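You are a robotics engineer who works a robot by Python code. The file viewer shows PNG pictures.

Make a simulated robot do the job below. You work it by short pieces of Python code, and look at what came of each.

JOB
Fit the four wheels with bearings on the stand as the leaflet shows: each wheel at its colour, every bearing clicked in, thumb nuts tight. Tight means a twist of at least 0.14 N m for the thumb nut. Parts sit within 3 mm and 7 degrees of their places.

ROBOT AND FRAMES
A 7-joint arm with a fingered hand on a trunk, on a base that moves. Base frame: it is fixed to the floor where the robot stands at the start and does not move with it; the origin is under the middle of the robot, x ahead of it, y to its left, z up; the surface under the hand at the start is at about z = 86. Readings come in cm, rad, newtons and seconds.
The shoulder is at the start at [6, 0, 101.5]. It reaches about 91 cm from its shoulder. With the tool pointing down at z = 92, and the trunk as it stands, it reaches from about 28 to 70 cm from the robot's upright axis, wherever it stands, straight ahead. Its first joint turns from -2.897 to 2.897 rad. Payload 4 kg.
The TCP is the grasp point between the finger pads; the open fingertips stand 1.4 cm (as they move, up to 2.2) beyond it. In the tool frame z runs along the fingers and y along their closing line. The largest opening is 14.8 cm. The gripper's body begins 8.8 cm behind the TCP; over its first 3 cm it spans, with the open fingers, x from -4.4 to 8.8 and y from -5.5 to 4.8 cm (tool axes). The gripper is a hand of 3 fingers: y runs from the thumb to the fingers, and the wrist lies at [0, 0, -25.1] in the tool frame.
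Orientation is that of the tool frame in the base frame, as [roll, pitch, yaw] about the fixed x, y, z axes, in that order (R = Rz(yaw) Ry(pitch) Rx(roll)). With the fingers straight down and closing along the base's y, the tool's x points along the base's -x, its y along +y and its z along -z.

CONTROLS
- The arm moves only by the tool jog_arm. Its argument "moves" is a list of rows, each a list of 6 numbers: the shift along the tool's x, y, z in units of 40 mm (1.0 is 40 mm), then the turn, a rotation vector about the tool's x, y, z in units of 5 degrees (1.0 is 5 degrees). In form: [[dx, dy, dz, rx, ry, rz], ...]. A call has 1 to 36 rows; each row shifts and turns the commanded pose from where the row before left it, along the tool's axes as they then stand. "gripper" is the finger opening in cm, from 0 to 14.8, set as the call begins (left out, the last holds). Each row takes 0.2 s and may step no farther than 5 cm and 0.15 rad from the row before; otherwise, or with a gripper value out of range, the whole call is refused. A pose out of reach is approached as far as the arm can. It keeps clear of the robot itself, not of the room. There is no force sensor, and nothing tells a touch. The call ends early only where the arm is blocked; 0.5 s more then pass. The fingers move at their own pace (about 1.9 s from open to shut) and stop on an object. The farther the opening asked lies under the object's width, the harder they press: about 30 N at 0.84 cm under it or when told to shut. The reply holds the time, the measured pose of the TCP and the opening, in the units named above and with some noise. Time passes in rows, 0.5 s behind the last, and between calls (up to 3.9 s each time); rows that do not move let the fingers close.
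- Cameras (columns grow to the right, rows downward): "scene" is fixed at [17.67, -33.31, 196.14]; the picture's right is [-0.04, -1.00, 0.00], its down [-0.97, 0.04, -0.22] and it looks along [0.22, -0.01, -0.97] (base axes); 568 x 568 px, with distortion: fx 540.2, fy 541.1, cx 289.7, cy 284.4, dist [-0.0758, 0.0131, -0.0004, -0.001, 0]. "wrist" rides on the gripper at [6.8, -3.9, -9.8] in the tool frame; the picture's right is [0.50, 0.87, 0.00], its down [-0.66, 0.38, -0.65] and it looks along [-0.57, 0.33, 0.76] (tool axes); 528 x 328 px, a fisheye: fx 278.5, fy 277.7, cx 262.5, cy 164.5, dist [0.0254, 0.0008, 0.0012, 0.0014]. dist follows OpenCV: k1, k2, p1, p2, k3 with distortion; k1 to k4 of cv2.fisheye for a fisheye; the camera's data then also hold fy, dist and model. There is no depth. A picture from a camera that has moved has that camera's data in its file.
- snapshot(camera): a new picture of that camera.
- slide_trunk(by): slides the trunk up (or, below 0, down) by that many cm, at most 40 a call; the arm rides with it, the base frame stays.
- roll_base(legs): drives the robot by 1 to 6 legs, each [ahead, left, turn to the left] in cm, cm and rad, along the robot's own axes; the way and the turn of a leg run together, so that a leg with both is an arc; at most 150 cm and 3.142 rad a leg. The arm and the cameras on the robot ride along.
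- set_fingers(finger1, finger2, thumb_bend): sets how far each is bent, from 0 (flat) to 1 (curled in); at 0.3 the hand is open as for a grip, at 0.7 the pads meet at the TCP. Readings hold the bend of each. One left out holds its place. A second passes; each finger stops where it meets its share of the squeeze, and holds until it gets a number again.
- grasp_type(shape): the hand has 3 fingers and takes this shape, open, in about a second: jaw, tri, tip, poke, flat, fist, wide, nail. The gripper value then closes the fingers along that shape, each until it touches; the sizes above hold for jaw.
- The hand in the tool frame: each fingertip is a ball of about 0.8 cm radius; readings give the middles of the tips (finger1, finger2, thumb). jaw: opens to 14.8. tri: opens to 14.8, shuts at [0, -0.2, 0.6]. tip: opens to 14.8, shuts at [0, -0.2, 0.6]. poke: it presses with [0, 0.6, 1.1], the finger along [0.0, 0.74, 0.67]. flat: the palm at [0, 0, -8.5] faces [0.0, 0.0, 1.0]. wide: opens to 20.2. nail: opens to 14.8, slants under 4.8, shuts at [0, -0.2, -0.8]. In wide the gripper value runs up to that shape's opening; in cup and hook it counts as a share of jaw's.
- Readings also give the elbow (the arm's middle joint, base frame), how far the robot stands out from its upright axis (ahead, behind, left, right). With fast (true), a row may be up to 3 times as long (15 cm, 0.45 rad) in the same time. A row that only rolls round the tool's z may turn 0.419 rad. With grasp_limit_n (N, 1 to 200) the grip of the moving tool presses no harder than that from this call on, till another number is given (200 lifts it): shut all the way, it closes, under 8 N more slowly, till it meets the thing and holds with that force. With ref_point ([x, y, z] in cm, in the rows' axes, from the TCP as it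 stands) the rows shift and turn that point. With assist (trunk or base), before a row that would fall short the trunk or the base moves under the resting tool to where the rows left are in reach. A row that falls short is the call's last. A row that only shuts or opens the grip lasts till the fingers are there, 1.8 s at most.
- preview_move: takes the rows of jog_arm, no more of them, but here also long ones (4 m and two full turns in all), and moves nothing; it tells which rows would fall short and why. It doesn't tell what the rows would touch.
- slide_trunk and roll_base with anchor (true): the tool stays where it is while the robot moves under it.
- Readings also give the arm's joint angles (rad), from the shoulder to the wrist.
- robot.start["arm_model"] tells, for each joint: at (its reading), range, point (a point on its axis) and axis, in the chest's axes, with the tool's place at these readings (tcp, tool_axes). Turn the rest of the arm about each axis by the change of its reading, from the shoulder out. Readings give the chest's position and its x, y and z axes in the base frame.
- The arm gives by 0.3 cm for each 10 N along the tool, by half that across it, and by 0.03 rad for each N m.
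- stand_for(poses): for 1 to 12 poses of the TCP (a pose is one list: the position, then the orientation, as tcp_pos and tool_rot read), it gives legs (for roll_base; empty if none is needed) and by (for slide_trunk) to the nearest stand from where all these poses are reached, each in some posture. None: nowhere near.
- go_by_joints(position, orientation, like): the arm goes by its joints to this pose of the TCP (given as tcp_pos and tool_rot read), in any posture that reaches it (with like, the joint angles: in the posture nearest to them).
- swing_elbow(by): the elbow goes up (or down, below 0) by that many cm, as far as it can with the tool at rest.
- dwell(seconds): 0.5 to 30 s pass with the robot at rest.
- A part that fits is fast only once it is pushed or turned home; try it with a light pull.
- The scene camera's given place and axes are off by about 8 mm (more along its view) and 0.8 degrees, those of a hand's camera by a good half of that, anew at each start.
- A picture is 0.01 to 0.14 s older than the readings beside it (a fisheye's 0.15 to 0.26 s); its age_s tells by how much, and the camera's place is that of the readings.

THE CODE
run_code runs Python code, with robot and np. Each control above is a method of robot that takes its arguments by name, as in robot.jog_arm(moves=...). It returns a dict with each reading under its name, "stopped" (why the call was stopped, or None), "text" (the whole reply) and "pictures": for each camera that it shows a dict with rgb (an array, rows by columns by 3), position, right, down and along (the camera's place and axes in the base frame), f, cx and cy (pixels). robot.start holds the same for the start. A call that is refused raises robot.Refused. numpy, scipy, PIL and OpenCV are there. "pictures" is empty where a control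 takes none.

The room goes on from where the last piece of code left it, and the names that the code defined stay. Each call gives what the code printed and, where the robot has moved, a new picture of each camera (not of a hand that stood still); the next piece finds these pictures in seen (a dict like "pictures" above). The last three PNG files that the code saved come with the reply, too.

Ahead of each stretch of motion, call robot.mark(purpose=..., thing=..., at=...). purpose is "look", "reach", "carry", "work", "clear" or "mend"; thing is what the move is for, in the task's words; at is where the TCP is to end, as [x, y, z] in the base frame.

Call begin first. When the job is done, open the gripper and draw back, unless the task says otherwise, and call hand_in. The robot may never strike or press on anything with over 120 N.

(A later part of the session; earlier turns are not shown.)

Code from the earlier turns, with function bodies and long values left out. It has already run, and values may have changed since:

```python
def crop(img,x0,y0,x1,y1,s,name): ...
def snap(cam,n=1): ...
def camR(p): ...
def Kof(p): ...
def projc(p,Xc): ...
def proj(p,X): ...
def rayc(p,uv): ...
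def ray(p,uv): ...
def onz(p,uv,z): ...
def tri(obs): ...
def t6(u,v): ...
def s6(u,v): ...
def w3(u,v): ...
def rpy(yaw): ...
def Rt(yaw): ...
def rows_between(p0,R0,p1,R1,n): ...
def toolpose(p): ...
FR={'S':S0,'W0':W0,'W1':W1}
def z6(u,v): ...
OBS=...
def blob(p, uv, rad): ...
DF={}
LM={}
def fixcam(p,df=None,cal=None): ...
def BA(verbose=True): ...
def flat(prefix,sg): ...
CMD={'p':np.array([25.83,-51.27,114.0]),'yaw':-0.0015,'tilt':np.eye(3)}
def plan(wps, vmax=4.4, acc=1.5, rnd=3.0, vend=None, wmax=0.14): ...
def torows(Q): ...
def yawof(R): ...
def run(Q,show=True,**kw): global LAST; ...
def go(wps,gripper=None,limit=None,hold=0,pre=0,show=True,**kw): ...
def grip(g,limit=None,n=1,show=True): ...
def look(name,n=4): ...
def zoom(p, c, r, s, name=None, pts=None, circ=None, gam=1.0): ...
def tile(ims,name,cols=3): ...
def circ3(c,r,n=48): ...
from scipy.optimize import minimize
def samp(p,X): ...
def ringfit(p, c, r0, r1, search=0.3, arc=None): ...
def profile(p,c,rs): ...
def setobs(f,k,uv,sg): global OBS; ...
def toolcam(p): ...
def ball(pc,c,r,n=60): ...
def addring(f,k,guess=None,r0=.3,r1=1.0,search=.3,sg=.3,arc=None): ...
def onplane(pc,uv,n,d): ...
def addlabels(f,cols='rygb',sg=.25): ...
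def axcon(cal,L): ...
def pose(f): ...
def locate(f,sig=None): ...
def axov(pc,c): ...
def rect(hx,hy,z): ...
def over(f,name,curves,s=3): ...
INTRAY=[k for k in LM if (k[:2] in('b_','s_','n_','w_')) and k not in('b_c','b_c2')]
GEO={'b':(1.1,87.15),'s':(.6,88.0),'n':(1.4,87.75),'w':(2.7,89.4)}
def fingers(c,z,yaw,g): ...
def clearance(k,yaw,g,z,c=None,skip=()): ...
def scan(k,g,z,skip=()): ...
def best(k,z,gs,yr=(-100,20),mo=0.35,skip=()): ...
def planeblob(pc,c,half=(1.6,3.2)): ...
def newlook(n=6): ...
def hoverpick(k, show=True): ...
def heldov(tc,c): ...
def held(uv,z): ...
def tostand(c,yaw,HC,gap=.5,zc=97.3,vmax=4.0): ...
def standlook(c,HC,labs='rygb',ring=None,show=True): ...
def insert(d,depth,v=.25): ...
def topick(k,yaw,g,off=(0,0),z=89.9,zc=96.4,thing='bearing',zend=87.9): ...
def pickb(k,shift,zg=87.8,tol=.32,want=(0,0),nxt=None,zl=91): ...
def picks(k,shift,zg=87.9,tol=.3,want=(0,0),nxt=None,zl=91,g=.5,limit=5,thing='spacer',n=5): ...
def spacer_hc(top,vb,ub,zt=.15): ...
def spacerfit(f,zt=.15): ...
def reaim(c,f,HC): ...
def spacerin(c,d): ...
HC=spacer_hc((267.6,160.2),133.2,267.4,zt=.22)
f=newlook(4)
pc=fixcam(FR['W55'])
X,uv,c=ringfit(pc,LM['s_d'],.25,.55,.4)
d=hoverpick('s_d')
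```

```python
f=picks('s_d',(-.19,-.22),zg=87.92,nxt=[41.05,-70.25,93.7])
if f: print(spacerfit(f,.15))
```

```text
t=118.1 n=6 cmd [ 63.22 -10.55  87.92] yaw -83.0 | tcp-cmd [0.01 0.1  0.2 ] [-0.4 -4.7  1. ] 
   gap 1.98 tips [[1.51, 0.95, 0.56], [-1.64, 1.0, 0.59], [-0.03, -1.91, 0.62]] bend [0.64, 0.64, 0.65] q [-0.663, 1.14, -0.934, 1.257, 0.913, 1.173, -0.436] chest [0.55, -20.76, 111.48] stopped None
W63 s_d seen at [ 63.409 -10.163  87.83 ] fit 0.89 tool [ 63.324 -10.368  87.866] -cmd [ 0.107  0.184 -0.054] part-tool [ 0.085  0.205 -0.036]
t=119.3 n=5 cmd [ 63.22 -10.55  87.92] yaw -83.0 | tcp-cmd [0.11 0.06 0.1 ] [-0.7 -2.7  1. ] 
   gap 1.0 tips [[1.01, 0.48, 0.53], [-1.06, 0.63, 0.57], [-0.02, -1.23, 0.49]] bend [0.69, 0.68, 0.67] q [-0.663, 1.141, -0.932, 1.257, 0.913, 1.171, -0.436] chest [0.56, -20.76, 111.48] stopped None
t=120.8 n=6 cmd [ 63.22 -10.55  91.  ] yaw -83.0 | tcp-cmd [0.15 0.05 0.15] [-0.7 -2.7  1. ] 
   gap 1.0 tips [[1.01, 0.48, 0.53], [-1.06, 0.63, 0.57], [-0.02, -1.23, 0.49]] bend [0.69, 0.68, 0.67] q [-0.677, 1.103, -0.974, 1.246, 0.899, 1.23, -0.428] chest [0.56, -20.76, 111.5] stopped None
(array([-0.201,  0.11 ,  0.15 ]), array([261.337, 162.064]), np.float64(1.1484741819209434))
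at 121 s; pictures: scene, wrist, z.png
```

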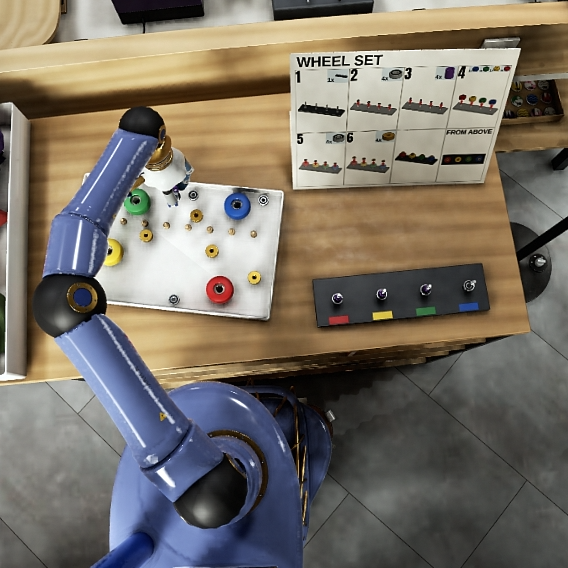

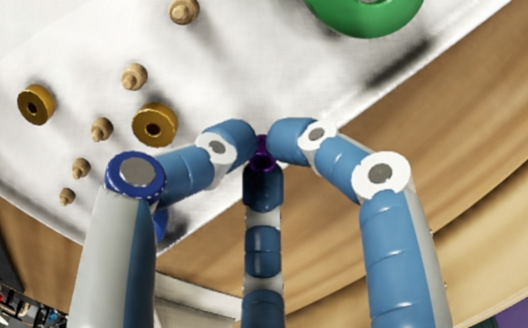

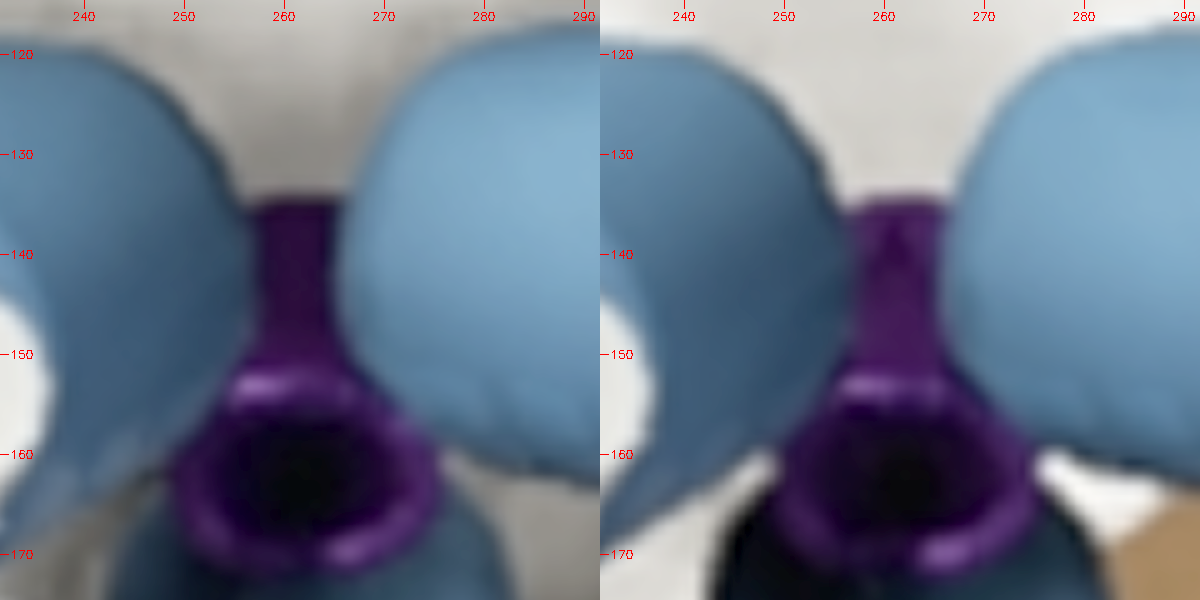

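```python
HC=spacer_hc((262.2,162),134,262,zt=.14)
OFFS=np.array([.18,.05,0.05])
r=tostand('b',np.radians(-55),HC,gap=.5,zc=97)
f,d=standlook('b',HC,show=False); print(spacerfit(f,.14)); pc=fixcam(FR[f],DF.get(f))
zoom(FR[f],(262,130),44,8,'z.png',gam=.55,circ=axov(pc,'b')[:1]+[proj(pc,circ3(LM['ax_b_sh']+[0,0,.7],1.1))]);
```

```text
top [-0.171  0.138  0.14 ] bottom [-0.145  0.113  1.44 ]
t=125.6 n=23 cmd [ 40.68 -70.25  95.08] yaw -55.0 | tcp-cmd [ 0.1  -0.01  0.01] [ 1.3 -3.5  5.3] 
   gap 1.02 tips [[0.92, 0.52, 0.52], [-1.1, 0.79, 0.63], [0.0, -1.15, 0.59]] bend [0.69, 0.67, 0.67] q [0.579, 1.058, -0.857, 1.054, 0.75, 1.314, -1.943] chest [0.56, -20.79, 111.49] stopped None
W66 tool [ 40.711 -70.219  95.241] -cmd [0.029 0.034 0.159] tilt [ 0.7 -2.1  4.1] res {'lab_b': [-0.1, 0.0]}
axle-part (base) [ 0.148  0.014 -0.609]
(array([-0.307,  0.188,  0.14 ]), array([261.671, 164.382]), np.float64(0.7994325652147832))
at 126 s; pictures: scene, wrist, z.png
```

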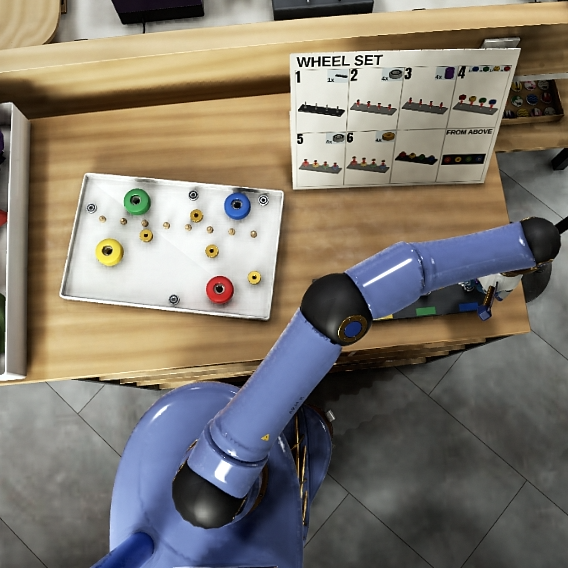

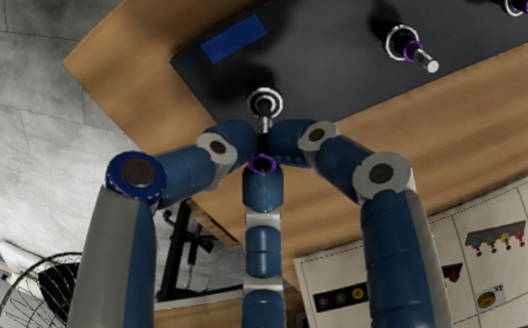

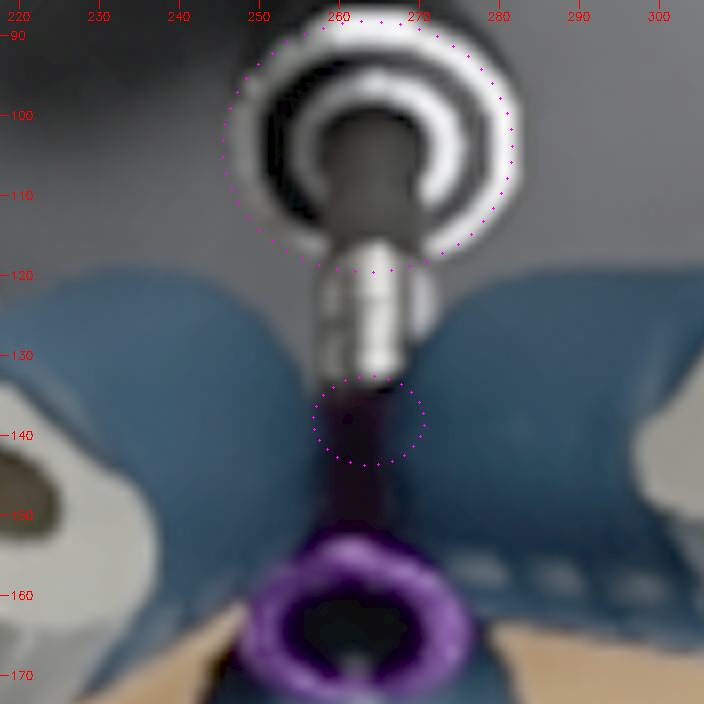

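```python
LM['lb_b']=LM['ax_b_sh']+[0,0,.7]
a0=np.radians(-55)+np.radians(30)  # direction away from the camera
X,uv,c=ringfit(pc,LM['lb_b'],.5,1.15,.18,arc=(a0+.7,a0+2*np.pi-.7)); print(X,uv,LM['lb_b'])
setobs(f,'lb_b',uv,.3); locate(f); pc=fixcam(FR[f],DF[f])
W=look(f+'x',16); zoom(W,(262,146),26,14,'z.png',gam=.35,circ=axov(pc,'b')[:1]);
```

```text
[ 41.067 -70.148  89.636] [265.203 103.886] [ 41.054 -70.258  89.636]
W66 tool [ 40.702 -70.288  95.24 ] -cmd [ 0.02  -0.035  0.158] tilt [ 1.4 -2.4  2.7] res {'lab_b': [0.8, -0.3], 'lb_b': [-0.7, 0.2]}
at 126 s; pictures: z.png
```

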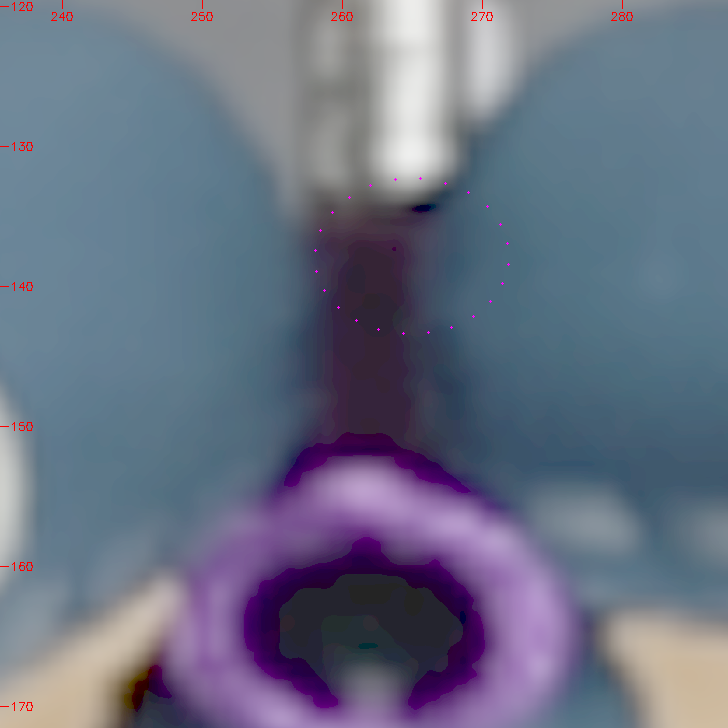

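```python
HC=spacer_hc((262,164.4),134.8,262.3,zt=.14); HC[:2]=[-.2,.15]; d=reaim('b',f,HC)+[0,-.02,0]
f=spacerin('b',d)
```

```text
top [-0.301  0.202  0.14 ] bottom [-0.179  0.148  1.44 ]
d [ 0.107  0.103 -0.608]
t=127.3 n=8 cmd [ 40.79 -70.17  93.47] yaw -55.0 | tcp-cmd [0.08 0.01 0.18] [ 0.7 -2.7  5.3] 
   gap 0.95 tips [[0.85, 0.64, 0.48], [-1.09, 0.57, 0.59], [0.0, -1.15, 0.59]] bend [0.69, 0.67, 0.67] q [0.567, 1.087, -0.876, 1.063, 0.787, 1.299, -1.955] chest [0.66, -20.81, 111.5] stopped None
W67 tool [ 40.977 -70.167  93.704] -cmd [0.187 0.002 0.23 ] tilt [ 2.6 -0.4  3.6] res {'lab_b': [-0.0, 0.1]}
axle-part (base) [-0.165 -0.019  0.928]
at 127 s; pictures: scene, wrist, z.png
```

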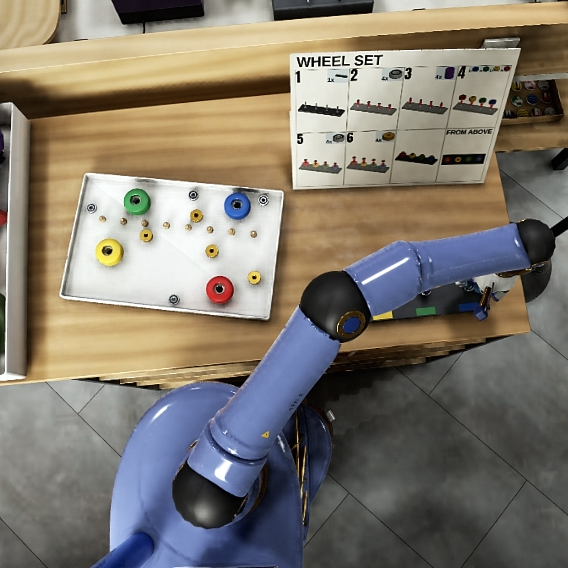

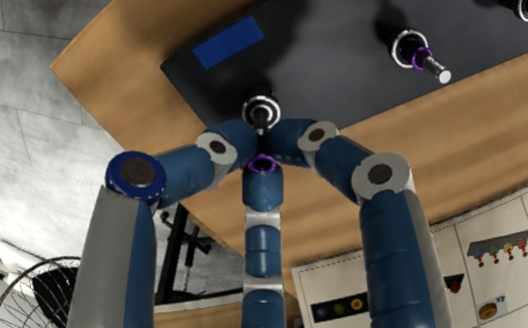

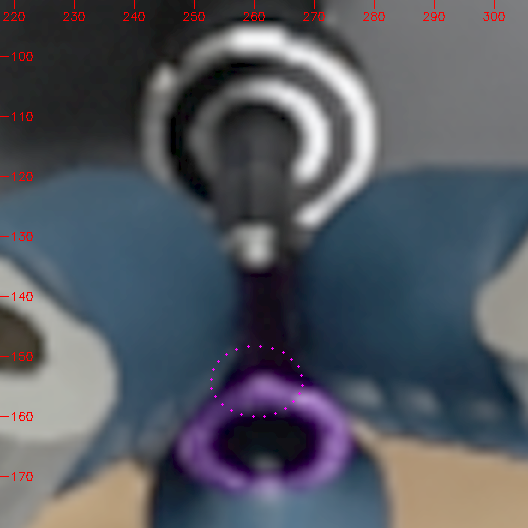

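```python
robot.mark(purpose='clear',thing='spacer',at=[40.9,-70.2,96.0])
r=grip(2.6,n=2); f=newlook(4); zoom(FR[f],(262,132),44,5,'z0.png',gam=.6)
S=snap('scene',6); Sc=fixcam(S)
for k in ('w_r','w_y','w_g','w_b'):
    OBS[:]=[o for o in OBS if o[1]!=k]
    X,uv,c=ringfit(Sc,np.r_[LM[k][:2],89.25],.9,2.2,.4); print(k,LM[k],X); LM[k]=X
ims=[]
for f_,k in (('W4','w_r'),('W28','w_b'),('W36','w_g'),('W51','w_y')):
    pc=fixcam(FR[f_],DF.get(f_)); X=LM[k]
    ims.append(zoom(FR[f_],proj(pc,X-[0,0,1])[0],64,4,circ=[proj(pc,circ3(X,1.13)),proj(pc,circ3(X-[0,0,.7],1.13)),proj(pc,circ3(X-[0,0,.4],2.7)),proj(pc,circ3(X-[0,0,2.4],2.7))]))
tile(ims,'z.png',2)
for k in ('w_r','w_y','w_g','w_b'): scan(k,6.6,88.7)
```

```text
t=128.7 n=2 cmd [ 40.79 -70.17  93.47] yaw -55.0 | tcp-cmd [0.23 0.09 0.04] [ 1.3 -3.5  5.3] 
   gap 2.57 tips [[1.64, 0.98, 0.59], [-1.82, 0.96, 0.63], [0.03, -2.06, 0.46]] bend [0.63, 0.63, 0.62] q [0.565, 1.087, -0.876, 1.063, 0.787, 1.299, -1.955] chest [0.68, -20.81, 111.5] stopped None
w_r [ 42.253 -19.474  89.05 ] [ 42.147 -19.574  89.25 ]
w_y [51.153  3.881 89.057] [51.098  3.814 89.25 ]
w_g [62.107 -1.75  89.019] [62.104 -1.613 89.25 ]
w_b [ 60.307 -23.258  89.014] [ 60.24  -23.046  89.25 ]
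w_r 6.6 -100:-0.37wall -90:-0.34wall -80:-0.20wall -70:0.05wall -60:0.43wall -50:0.90wall -40:1.47wall -30:1.13wall -20:0.62wall -10:0.20wall 0:-0.11wall 10:-0.29wall
w_y 6.6 -100:1.99n_d -90:2.00n_d -80:2.25n_d -70:2.58p7 -60:2.21p7 -50:2.07p7 -40:2.17p7 -30:2.51p7 -20:2.61p8 -10:2.59p8 0:2.64n_d 10:2.22n_d
w_g 6.6 -100:0.98p7 -90:0.61p6 -80:-0.03p6 -70:-0.37p6 -60:-0.09p6 -50:0.53p6 -40:0.49wall -30:0.52wall -20:0.12p7 -10:-0.32p7 0:-0.19p7 10:0.39p7
w_b 6.6 -100:0.16p2 -90:0.47p2 -80:0.45wall -70:0.04wall -60:-0.26wall -50:-0.43wall -40:-0.48wall -30:-0.46wall -20:-0.34wall -10:-0.10wall 0:0.26wall 10:0.31p2
at 129 s; pictures: scene, wrist, z0.png, z.png
```

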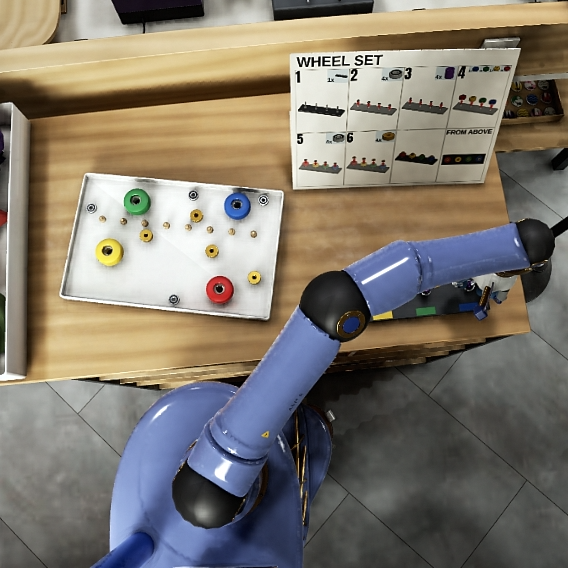

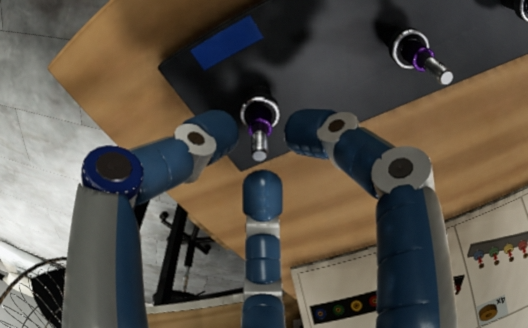

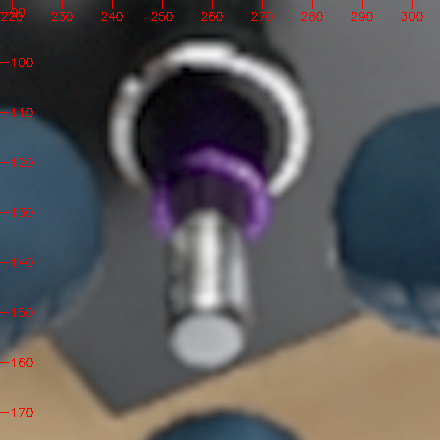

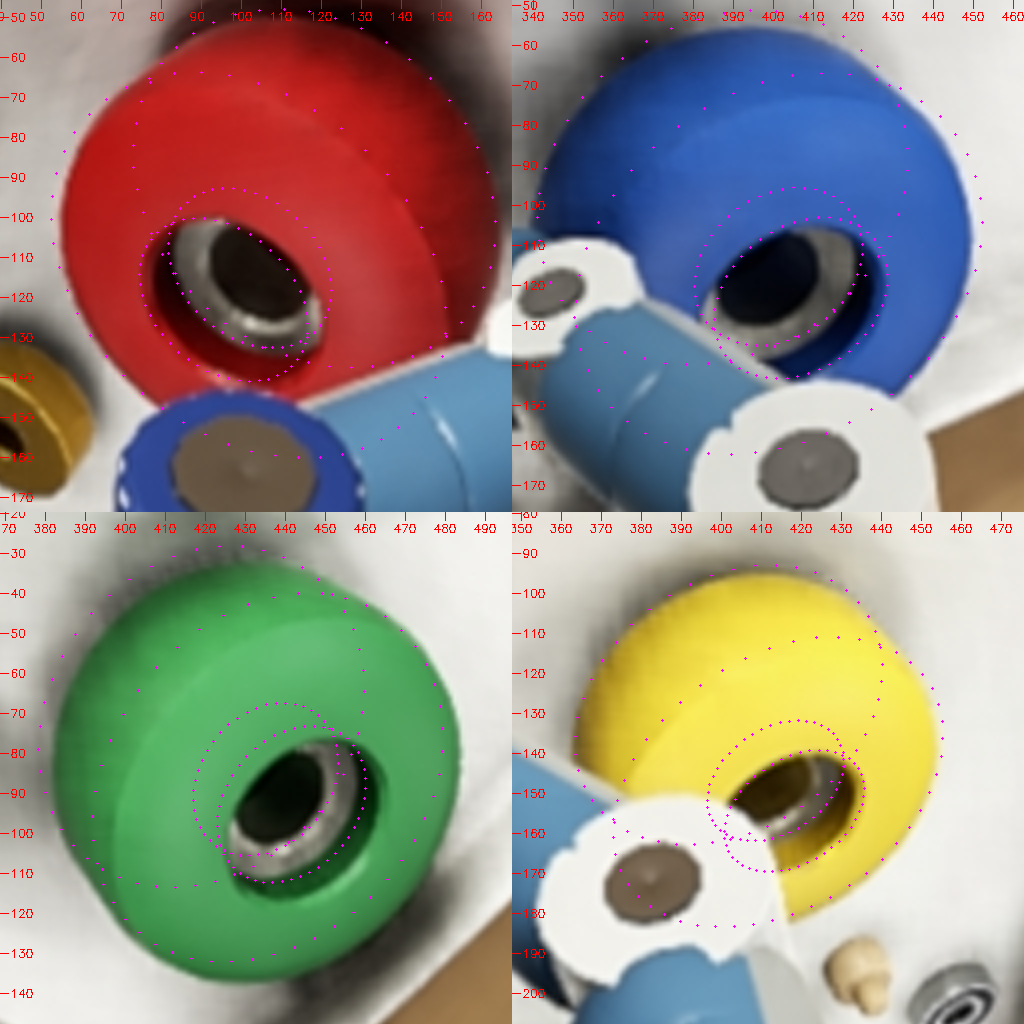

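```python
GEO['w']=(2.6,89.3)
def hoverwheel(k,show=True):
    f=newlook(); pc=fixcam(FR[f]); X=wheelfit(pc,LM[k]); t,R=pose(f); d=X-t
    print(f,k,'seen at',X,'tool',t,'-cmd',t-CMD['p'],'part-tool',d)
    if show: zoom(FR[f],(262,140),80,4,'z.png',circ=wheelov(pc,X))
    return d
def wheelov(pc,X): return [proj(pc,circ3(X,1.12)),proj(pc,circ3(X-[0,0,.45],2.6,80)),proj(pc,circ3(X-[0,0,2.35],2.6,80))]
def wheelfit(pc,c,search=.5):
    # the seat's mouth: bright colour outside, dark or grey inside
    an=np.linspace(0,2*np.pi,72,endpoint=False); U=np.c_[np.cos(an),np.sin(an),0*an]
    col=np.median(samp(pc,c+1.8*U),0); u=col-col.mean(); u/=np.linalg.norm(u)
    def cost(v):
        X=np.r_[v[:2],c[2]]; a=samp(pc,X+U*(v[2]+.07))@u; b=samp(pc,X+U*(v[2]-.07))@u; return -np.sqrt(np.clip(a-b,0,None)+3).mean()
    g=np.arange(-search,search+.01,.07); x0=np.array(min((cost([c[0]+a,c[1]+b,1.12]),c[0]+a,c[1]+b,1.12) for a in g for b in g)[1:])
    s=minimize(cost,x0,method='Nelder-Mead',options={'initial_simplex':[x0,x0+[.03,0,0],x0+[0,.03,0],x0+[0,0,.03]],'xatol':.002})
    print('  seat r',s.x[2].round(3)); return np.r_[s.x[:2],c[2]]
r=topick('w_r',np.radians(-40),6.5,z=91.5,thing='red wheel',zc=96.0,zend=88.7)
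d=hoverwheel('w_r')
```

```text
t=132.8 n=20 cmd [ 42.02 -19.57  91.5 ] yaw -40.0 | tcp-cmd [ 0.13 -0.11  0.13] [-4.4 -2.8 -2.5] 
   gap 6.35 tips [[3.52, 1.99, 0.62], [-3.49, 2.02, 0.64], [0.01, -4.02, 0.55]] bend [0.52, 0.53, 0.53] q [-0.866, 0.555, -0.979, 2.22, 0.717, 0.721, -1.485] chest [0.55, -20.79, 111.63] stopped None
  seat r 1.149
W69 w_r seen at [ 42.265 -19.44   89.25 ] tool [ 42.145 -19.59   91.674] -cmd [ 0.128 -0.016  0.174] part-tool [ 0.12   0.15  -2.424]
at 133 s; pictures: scene, wrist, z.png
```

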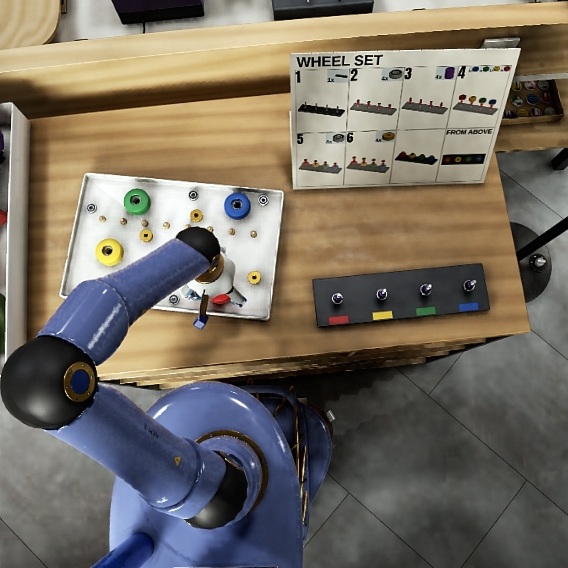

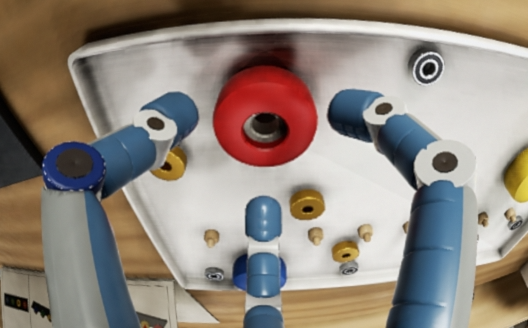

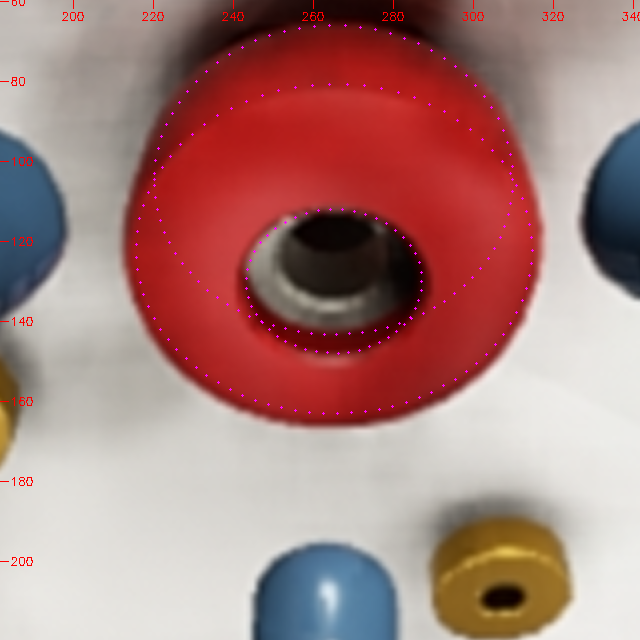

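```python
GEO['w']=(2.7,89.3)
def wheelov(pc,X): return [proj(pc,circ3(X,1.15)),proj(pc,circ3(X-[0,0,.45],2.7,80)),proj(pc,circ3(X-[0,0,2.35],2.7,80))]
def pickw(k,shift,nxt,thing,zg=88.55,zl=91.5):
    Y=CMD['yaw']; p=CMD['p']+np.r_[shift,0]
    go([(p[0],p[1],CMD['p'][2]-.4,Y,.4),(p[0],p[1],zg,Y,.7)],hold=1,rnd=.2)
    d=hoverwheel(k,False)
    if np.hypot(*d[:2])>.4: print('NOT CENTRED'); return None
    grip(0,limit=30,n=5); f0=newlook(4); t,R=pose(f0); zt=t[2]-LM[k][2]
    robot.mark(purpose='carry',thing=thing,at=nxt)
    go([(p[0],p[1],zl,Y,1.0)],hold=1)
    f=newlook(8); tc=toolcam(FR[f]); X=wheelfit(tc,np.array([0,0,zt])); print('in hand',X)
    zoom(FR[f],(262,150),80,4,'z.png',circ=[proj(tc,circ3(X,1.15)),proj(tc,circ3(X+[0,0,.45],2.7,80)),proj(tc,circ3(X+[0,0,2.35],2.7,80))]); INTRAY.remove(k); return X
X=pickw('w_r',(.1,.08),[39.3,-43.3,91.1],'red wheel')
```

```text
t=134.3 n=6 cmd [ 42.12 -19.49  88.55] yaw -40.0 | tcp-cmd [0.2  0.15 0.13] [-4.3 -4.2 -5.5] 
   gap 6.35 tips [[3.52, 1.99, 0.62], [-3.49, 2.02, 0.64], [0.01, -4.02, 0.55]] bend [0.52, 0.53, 0.53] q [-0.787, 0.611, -0.876, 2.227, 0.805, 0.653, -1.548] chest [0.56, -20.77, 111.62] stopped None
  seat r 1.128
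W70 w_r seen at [ 42.141 -19.386  89.25 ] tool [ 42.247 -19.417  88.607] -cmd [0.129 0.077 0.057] part-tool [-0.105  0.031  0.643]
t=135.9 n=5 cmd [ 42.12 -19.49  88.55] yaw -40.0 | tcp-cmd [0.2  0.15 0.12] [-4.3 -4.2 -5.5] 
   gap 5.02 tips [[2.71, 1.76, 0.47], [-2.89, 1.52, 0.58], [-0.03, -3.24, 0.59]] bend [0.58, 0.57, 0.56] q [-0.787, 0.611, -0.874, 2.227, 0.805, 0.653, -1.548] chest [0.56, -20.78, 111.62] stopped None
t=137.4 n=5 cmd [ 42.12 -19.49  91.5 ] yaw -40.0 | tcp-cmd [0.13 0.   0.1 ] [-4.3 -4.2 -5.5] 
   gap 5.02 tips [[2.71, 1.54, 0.55], [-2.89, 1.52, 0.58], [-0.03, -3.24, 0.59]] bend [0.58, 0.57, 0.56] q [-0.869, 0.557, -0.977, 2.218, 0.721, 0.721, -1.484] chest [0.56, -20.78, 111.68] stopped None
  seat r 1.141
in hand [-0.108  0.089 -0.654]
at 137 s; pictures: scene, wrist, z.png
```

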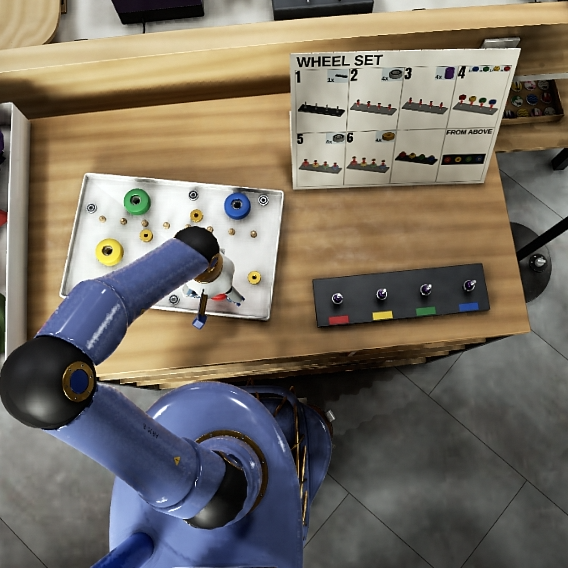

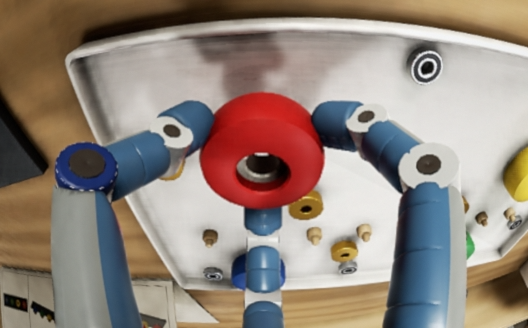

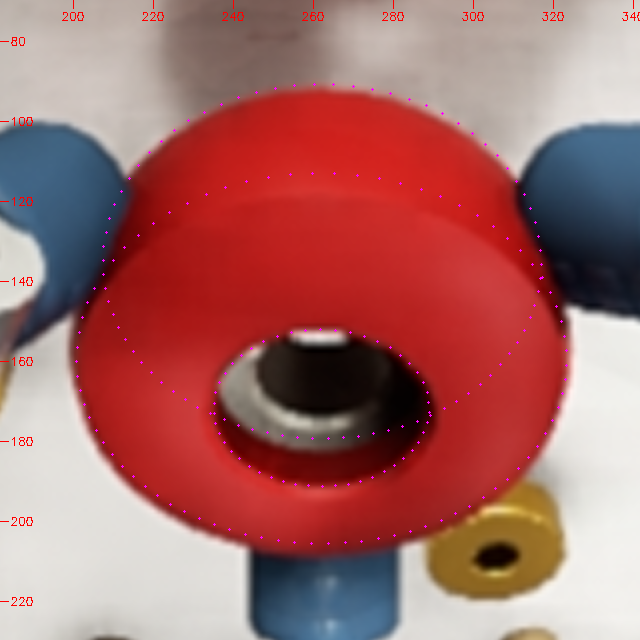

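```python
def wheeltostand(c,yaw,X):
    HC=X+[0,0,2.8]; a=LM[f'ax_{c}_top']; tgt=a-Rt(yaw)@HC-OFFS; p=CMD['p']; zc=97.6
    dv=tgt[:2]-p[:2]; L=np.linalg.norm(dv); m=p[:2]+dv/L*min(5,L*.3)
    go([(m[0],m[1],zc,CMD['yaw']+(yaw-CMD['yaw'])*.15),(tgt[0],tgt[1],zc,yaw),(tgt[0],tgt[1],tgt[2]+.3,yaw,.8),(tgt[0],tgt[1],tgt[2]-2.3,yaw,.55)],hold=2,vmax=4,acc=1.2,rnd=[2.5,1.0,0])
    return HC
def wheellook(c,X,show=True):
    f,d=standlook(c,X+[0,0,2.8],show=False); t,R=pose(f); tc=toolcam(FR[f]); X2=wheelfit(tc,X,.28); pc=fixcam(FR[f],DF.get(f))
    print('in hand',X2,'wheel top at',t+R@X2)
    if show: zoom(FR[f],(262,160),64,6,'z.png',gam=.7,circ=[proj(tc,circ3(X2,1.15))]+axov(pc,c)[:1])
    return f,d
OFFS=np.array([.13,.08,0.05])
HC=wheeltostand('r',np.radians(-45),X)
f,d=wheellook('r',X)
```

```text
t=141.0 n=18 cmd [ 39.03 -43.37  92.94] yaw -45.0 | tcp-cmd [ 0.2  -0.03 -0.03] [-3.2  0.4  3.8] 
   gap 5.0 tips [[2.71, 1.54, 0.55], [-2.89, 1.52, 0.58], [-0.03, -3.24, 0.59]] bend [0.58, 0.57, 0.56] q [-0.175, 0.62, -0.965, 2.058, 0.7, 0.831, -1.997] chest [0.56, -20.79, 111.66] stopped None
W73 tool [ 39.294 -43.486  92.837] -cmd [ 0.264 -0.118 -0.106] tilt [-2.6  2.5  4.3] res {'lab_r': [-0.2, 0.1], 'lab_y': [0.3, -0.1], 'lab_g': [-0.2, -0.0]}
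axle-part (base) [-0.129  0.203  2.457]
  seat r 1.196
in hand [-0.162  0.136 -0.654] wheel top at [ 39.506 -43.501  93.491]
at 141 s; pictures: scene, wrist, z.png
```

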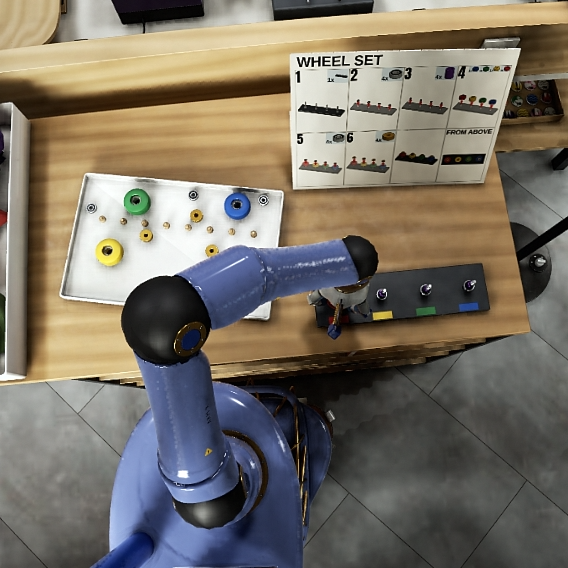

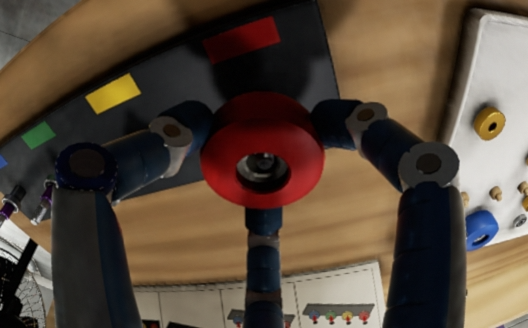

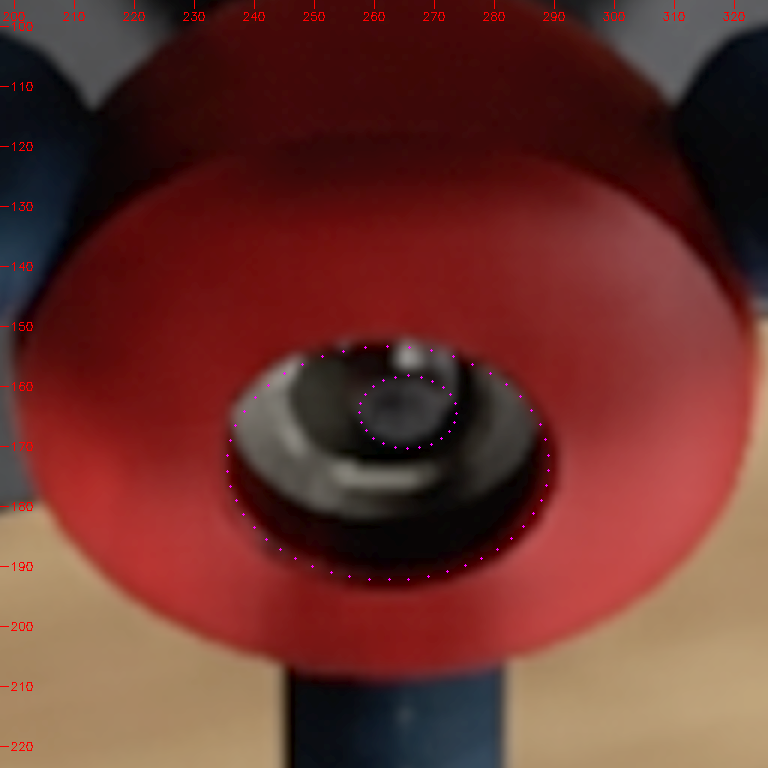

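```python
Y=CMD['yaw']; p=CMD['p']+[d[0],d[1],0]
r=go([(p[0],p[1],p[2]-.1,Y,.2),(p[0],p[1],91.9,Y,.3)],hold=1,rnd=0)
f,d=wheellook('r',X)
```

```text
t=142.3 n=6 cmd [ 38.9  -43.16  91.9 ] yaw -45.0 | tcp-cmd [0.22 0.   0.18] [-3.2  0.4  3.8] 
   gap 5.0 tips [[2.71, 1.54, 0.55], [-2.89, 1.52, 0.58], [-0.03, -3.24, 0.59]] bend [0.58, 0.57, 0.56] q [-0.162, 0.63, -0.942, 2.072, 0.717, 0.805, -2.012] chest [0.57, -20.79, 111.66] stopped None
W74 tool [ 39.168 -43.291  92.038] -cmd [ 0.267 -0.127  0.138] tilt [-1.6  3.3  5.6] res {'lab_r': [-0.0, 0.1], 'lab_y': [0.3, -0.1], 'lab_g': [-0.3, 0.1]}
axle-part (base) [-0.001  0.006  3.257]
  seat r 1.201
in hand [-0.168  0.145 -0.654] wheel top at [ 39.392 -43.305  92.691]
at 142 s; pictures: scene, wrist, z.png
```

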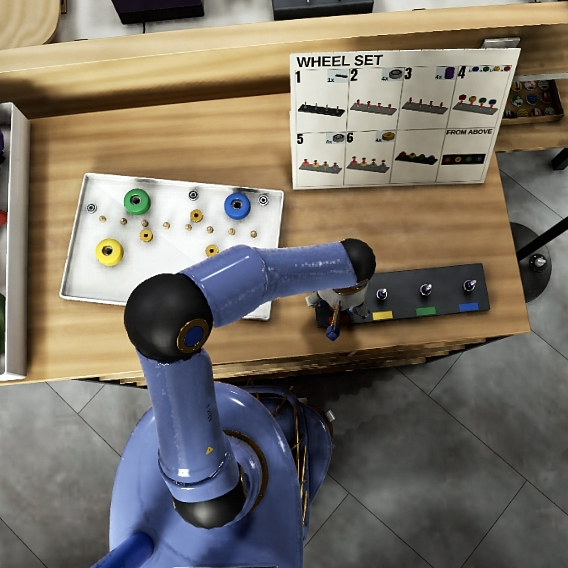

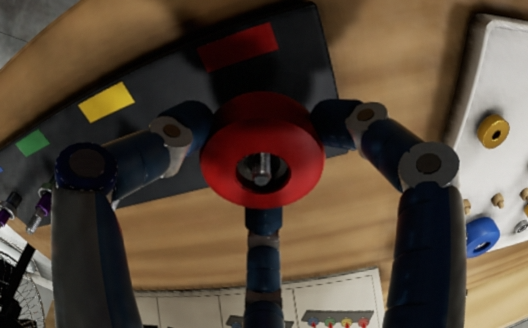

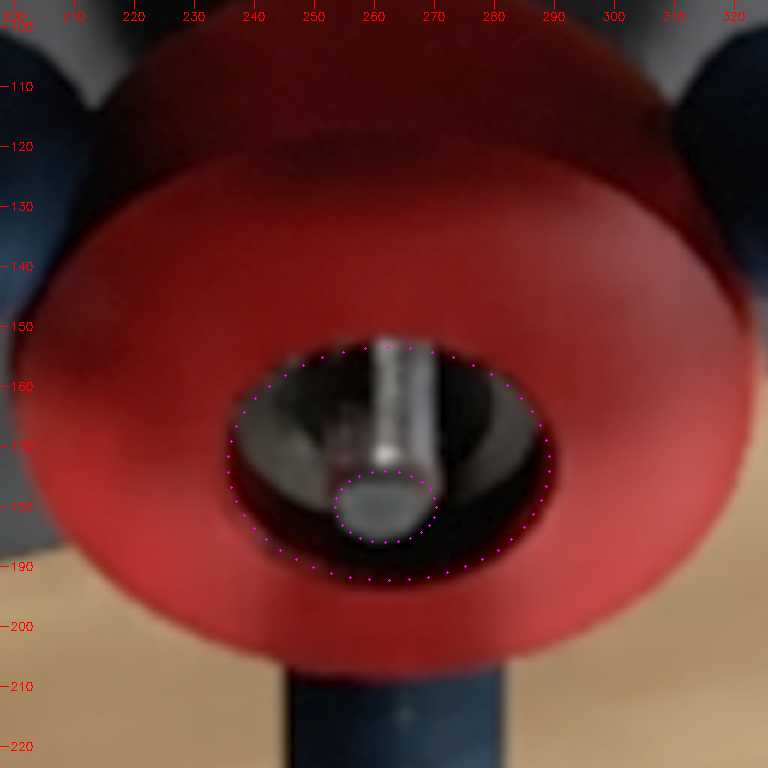

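```python
robot.mark(purpose='work',thing='red wheel',at=[39.2,-43.3,91.08])
p=CMD['p'].copy()
r=go([(p[0]-.03,p[1],90.85,Y,.25)],hold=1)
f,d=wheellook('r',X)
```

```text
t=143.6 n=6 cmd [ 38.87 -43.16  90.85] yaw -45.0 | tcp-cmd [ 0.25 -0.04  0.23] [-4.  -0.3  3.8] 
   gap 5.02 tips [[2.71, 1.54, 0.55], [-2.82, 1.59, 0.46], [-0.03, -3.24, 0.59]] bend [0.58, 0.57, 0.56] q [-0.143, 0.644, -0.916, 2.077, 0.738, 0.782, -2.026] chest [0.54, -20.78, 111.67] stopped None
W75 tool [ 39.204 -43.251  91.023] -cmd [ 0.333 -0.086  0.173] tilt [-2.8  1.3  4.1] res {'lab_r': [-0.1, 0.1], 'lab_y': [0.3, -0.2], 'lab_g': [-0.2, 0.1]}
axle-part (base) [-0.041 -0.031  4.271]
  seat r 1.231
in hand [-0.202  0.133 -0.654] wheel top at [ 39.442 -43.297  91.677]
at 144 s; pictures: scene, wrist, z.png
```

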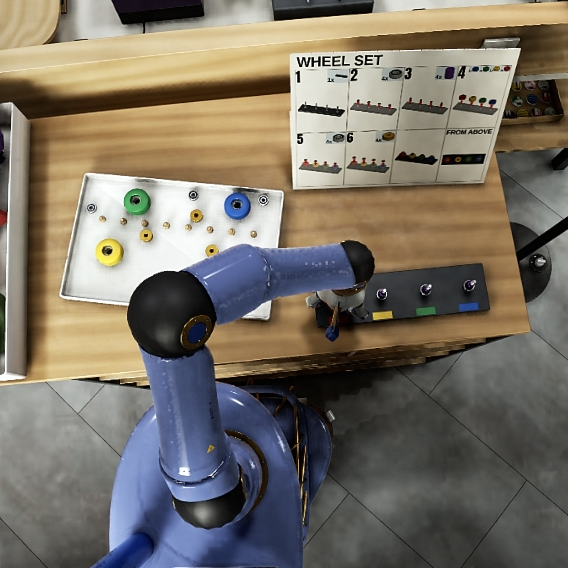

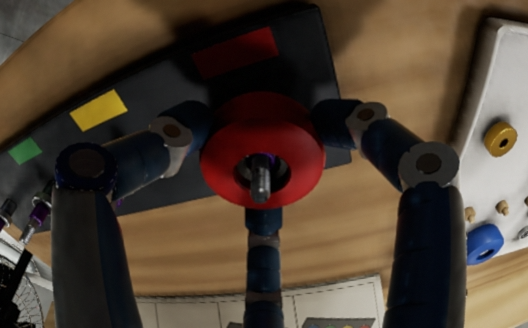

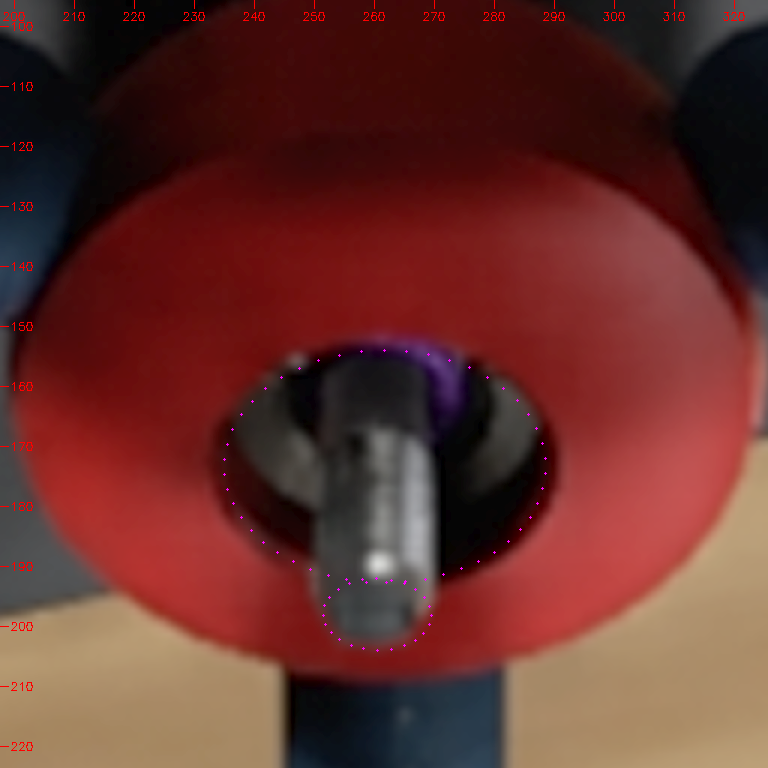

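```python
r=go([(p[0]-.06,p[1],89.95,Y,.25)],hold=2)
f,d=wheellook('r',X)
tile([zoom(FR[x],(262,178),36,8,gam=.55) for x in ('W75',f)],'z2.png')
```

```text
t=144.9 n=6 cmd [ 38.84 -43.16  89.95] yaw -45.0 | tcp-cmd [ 0.21 -0.06  0.94] [-6.8 -4.5  4.8] 
   gap 5.08 tips [[2.71, 1.54, 0.55], [-2.82, 1.59, 0.46], [-0.03, -3.24, 0.59]] bend [0.58, 0.57, 0.56] q [-0.136, 0.646, -0.908, 2.08, 0.745, 0.77, -2.033] chest [0.51, -20.72, 111.48] stopped None
W76 tool [ 39.176 -43.28   90.78 ] -cmd [ 0.334 -0.116  0.83 ] tilt [-7.4 -3.   4.2] res {'lab_r': [-0.1, 0.2], 'lab_y': [0.1, -0.1], 'lab_g': [-0.2, -0.1]}
axle-part (base) [-0.022  0.008  4.513]
  seat r 1.245
in hand [-0.305  0.191 -0.654] wheel top at [ 39.525 -43.354  91.436]
at 145 s; pictures: scene, wrist, z.png, z2.png
```

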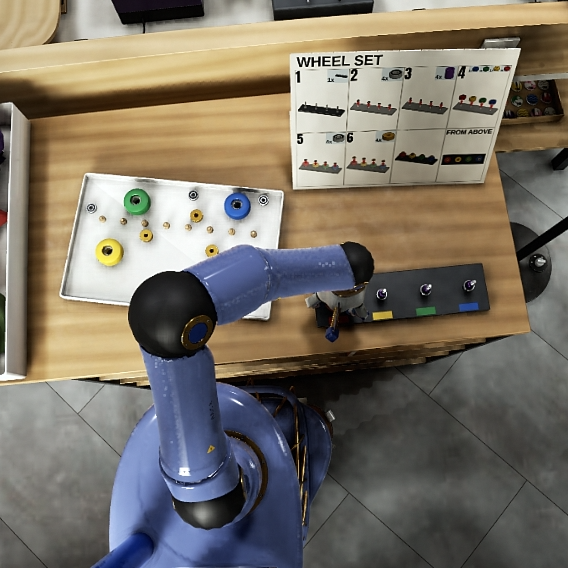

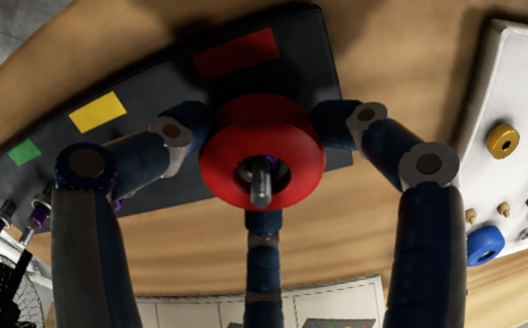

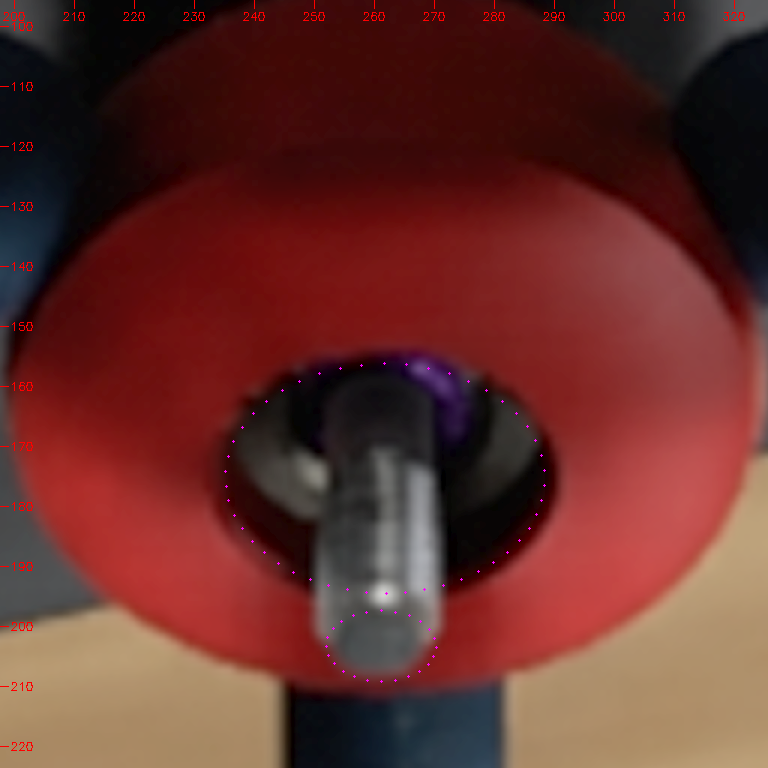

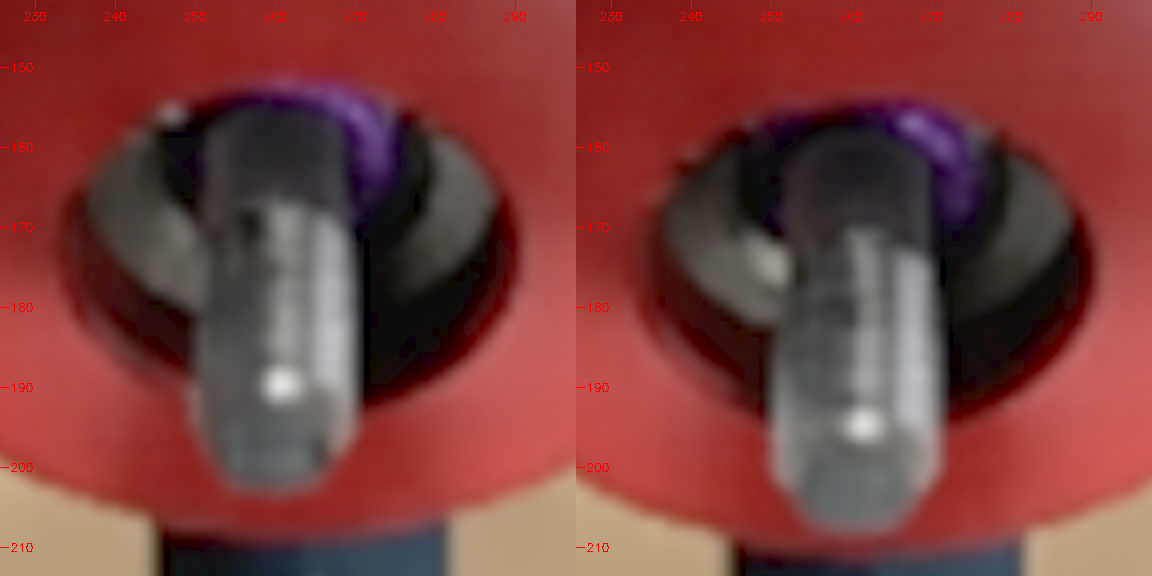

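```python
r=go([(p[0]-.03,p[1],91.85,Y,.5)],hold=1)
f,d=wheellook('r',X,False)
tile([zoom(FR[x],(262,172),36,8,gam=.55) for x in ('W76',f,'W74')],'z2.png')
```

```text
t=146.0 n=5 cmd [ 38.87 -43.16  91.85] yaw -45.0 | tcp-cmd [ 0.29 -0.11  0.05] [-6.1  1.8  5.8] 
   gap 5.05 tips [[2.58, 1.7, 0.51], [-2.82, 1.59, 0.46], [-0.03, -3.24, 0.59]] bend [0.58, 0.57, 0.56] q [-0.168, 0.632, -0.948, 2.077, 0.724, 0.801, -2.016] chest [0.54, -20.88, 111.46] stopped None
W77 tool [ 39.126 -43.279  91.555] -cmd [ 0.254 -0.115 -0.295] tilt [-3.1 -0.3  3.6] res {'lab_r': [-0.3, 0.1], 'lab_y': [0.5, -0.1], 'lab_g': [-0.1, 0.0]}
axle-part (base) [ 0.034 -0.002  3.739]
  seat r 1.206
in hand [-0.242  0.185 -0.654] wheel top at [ 39.427 -43.316  92.209]
at 146 s; pictures: scene, wrist, z2.png
```

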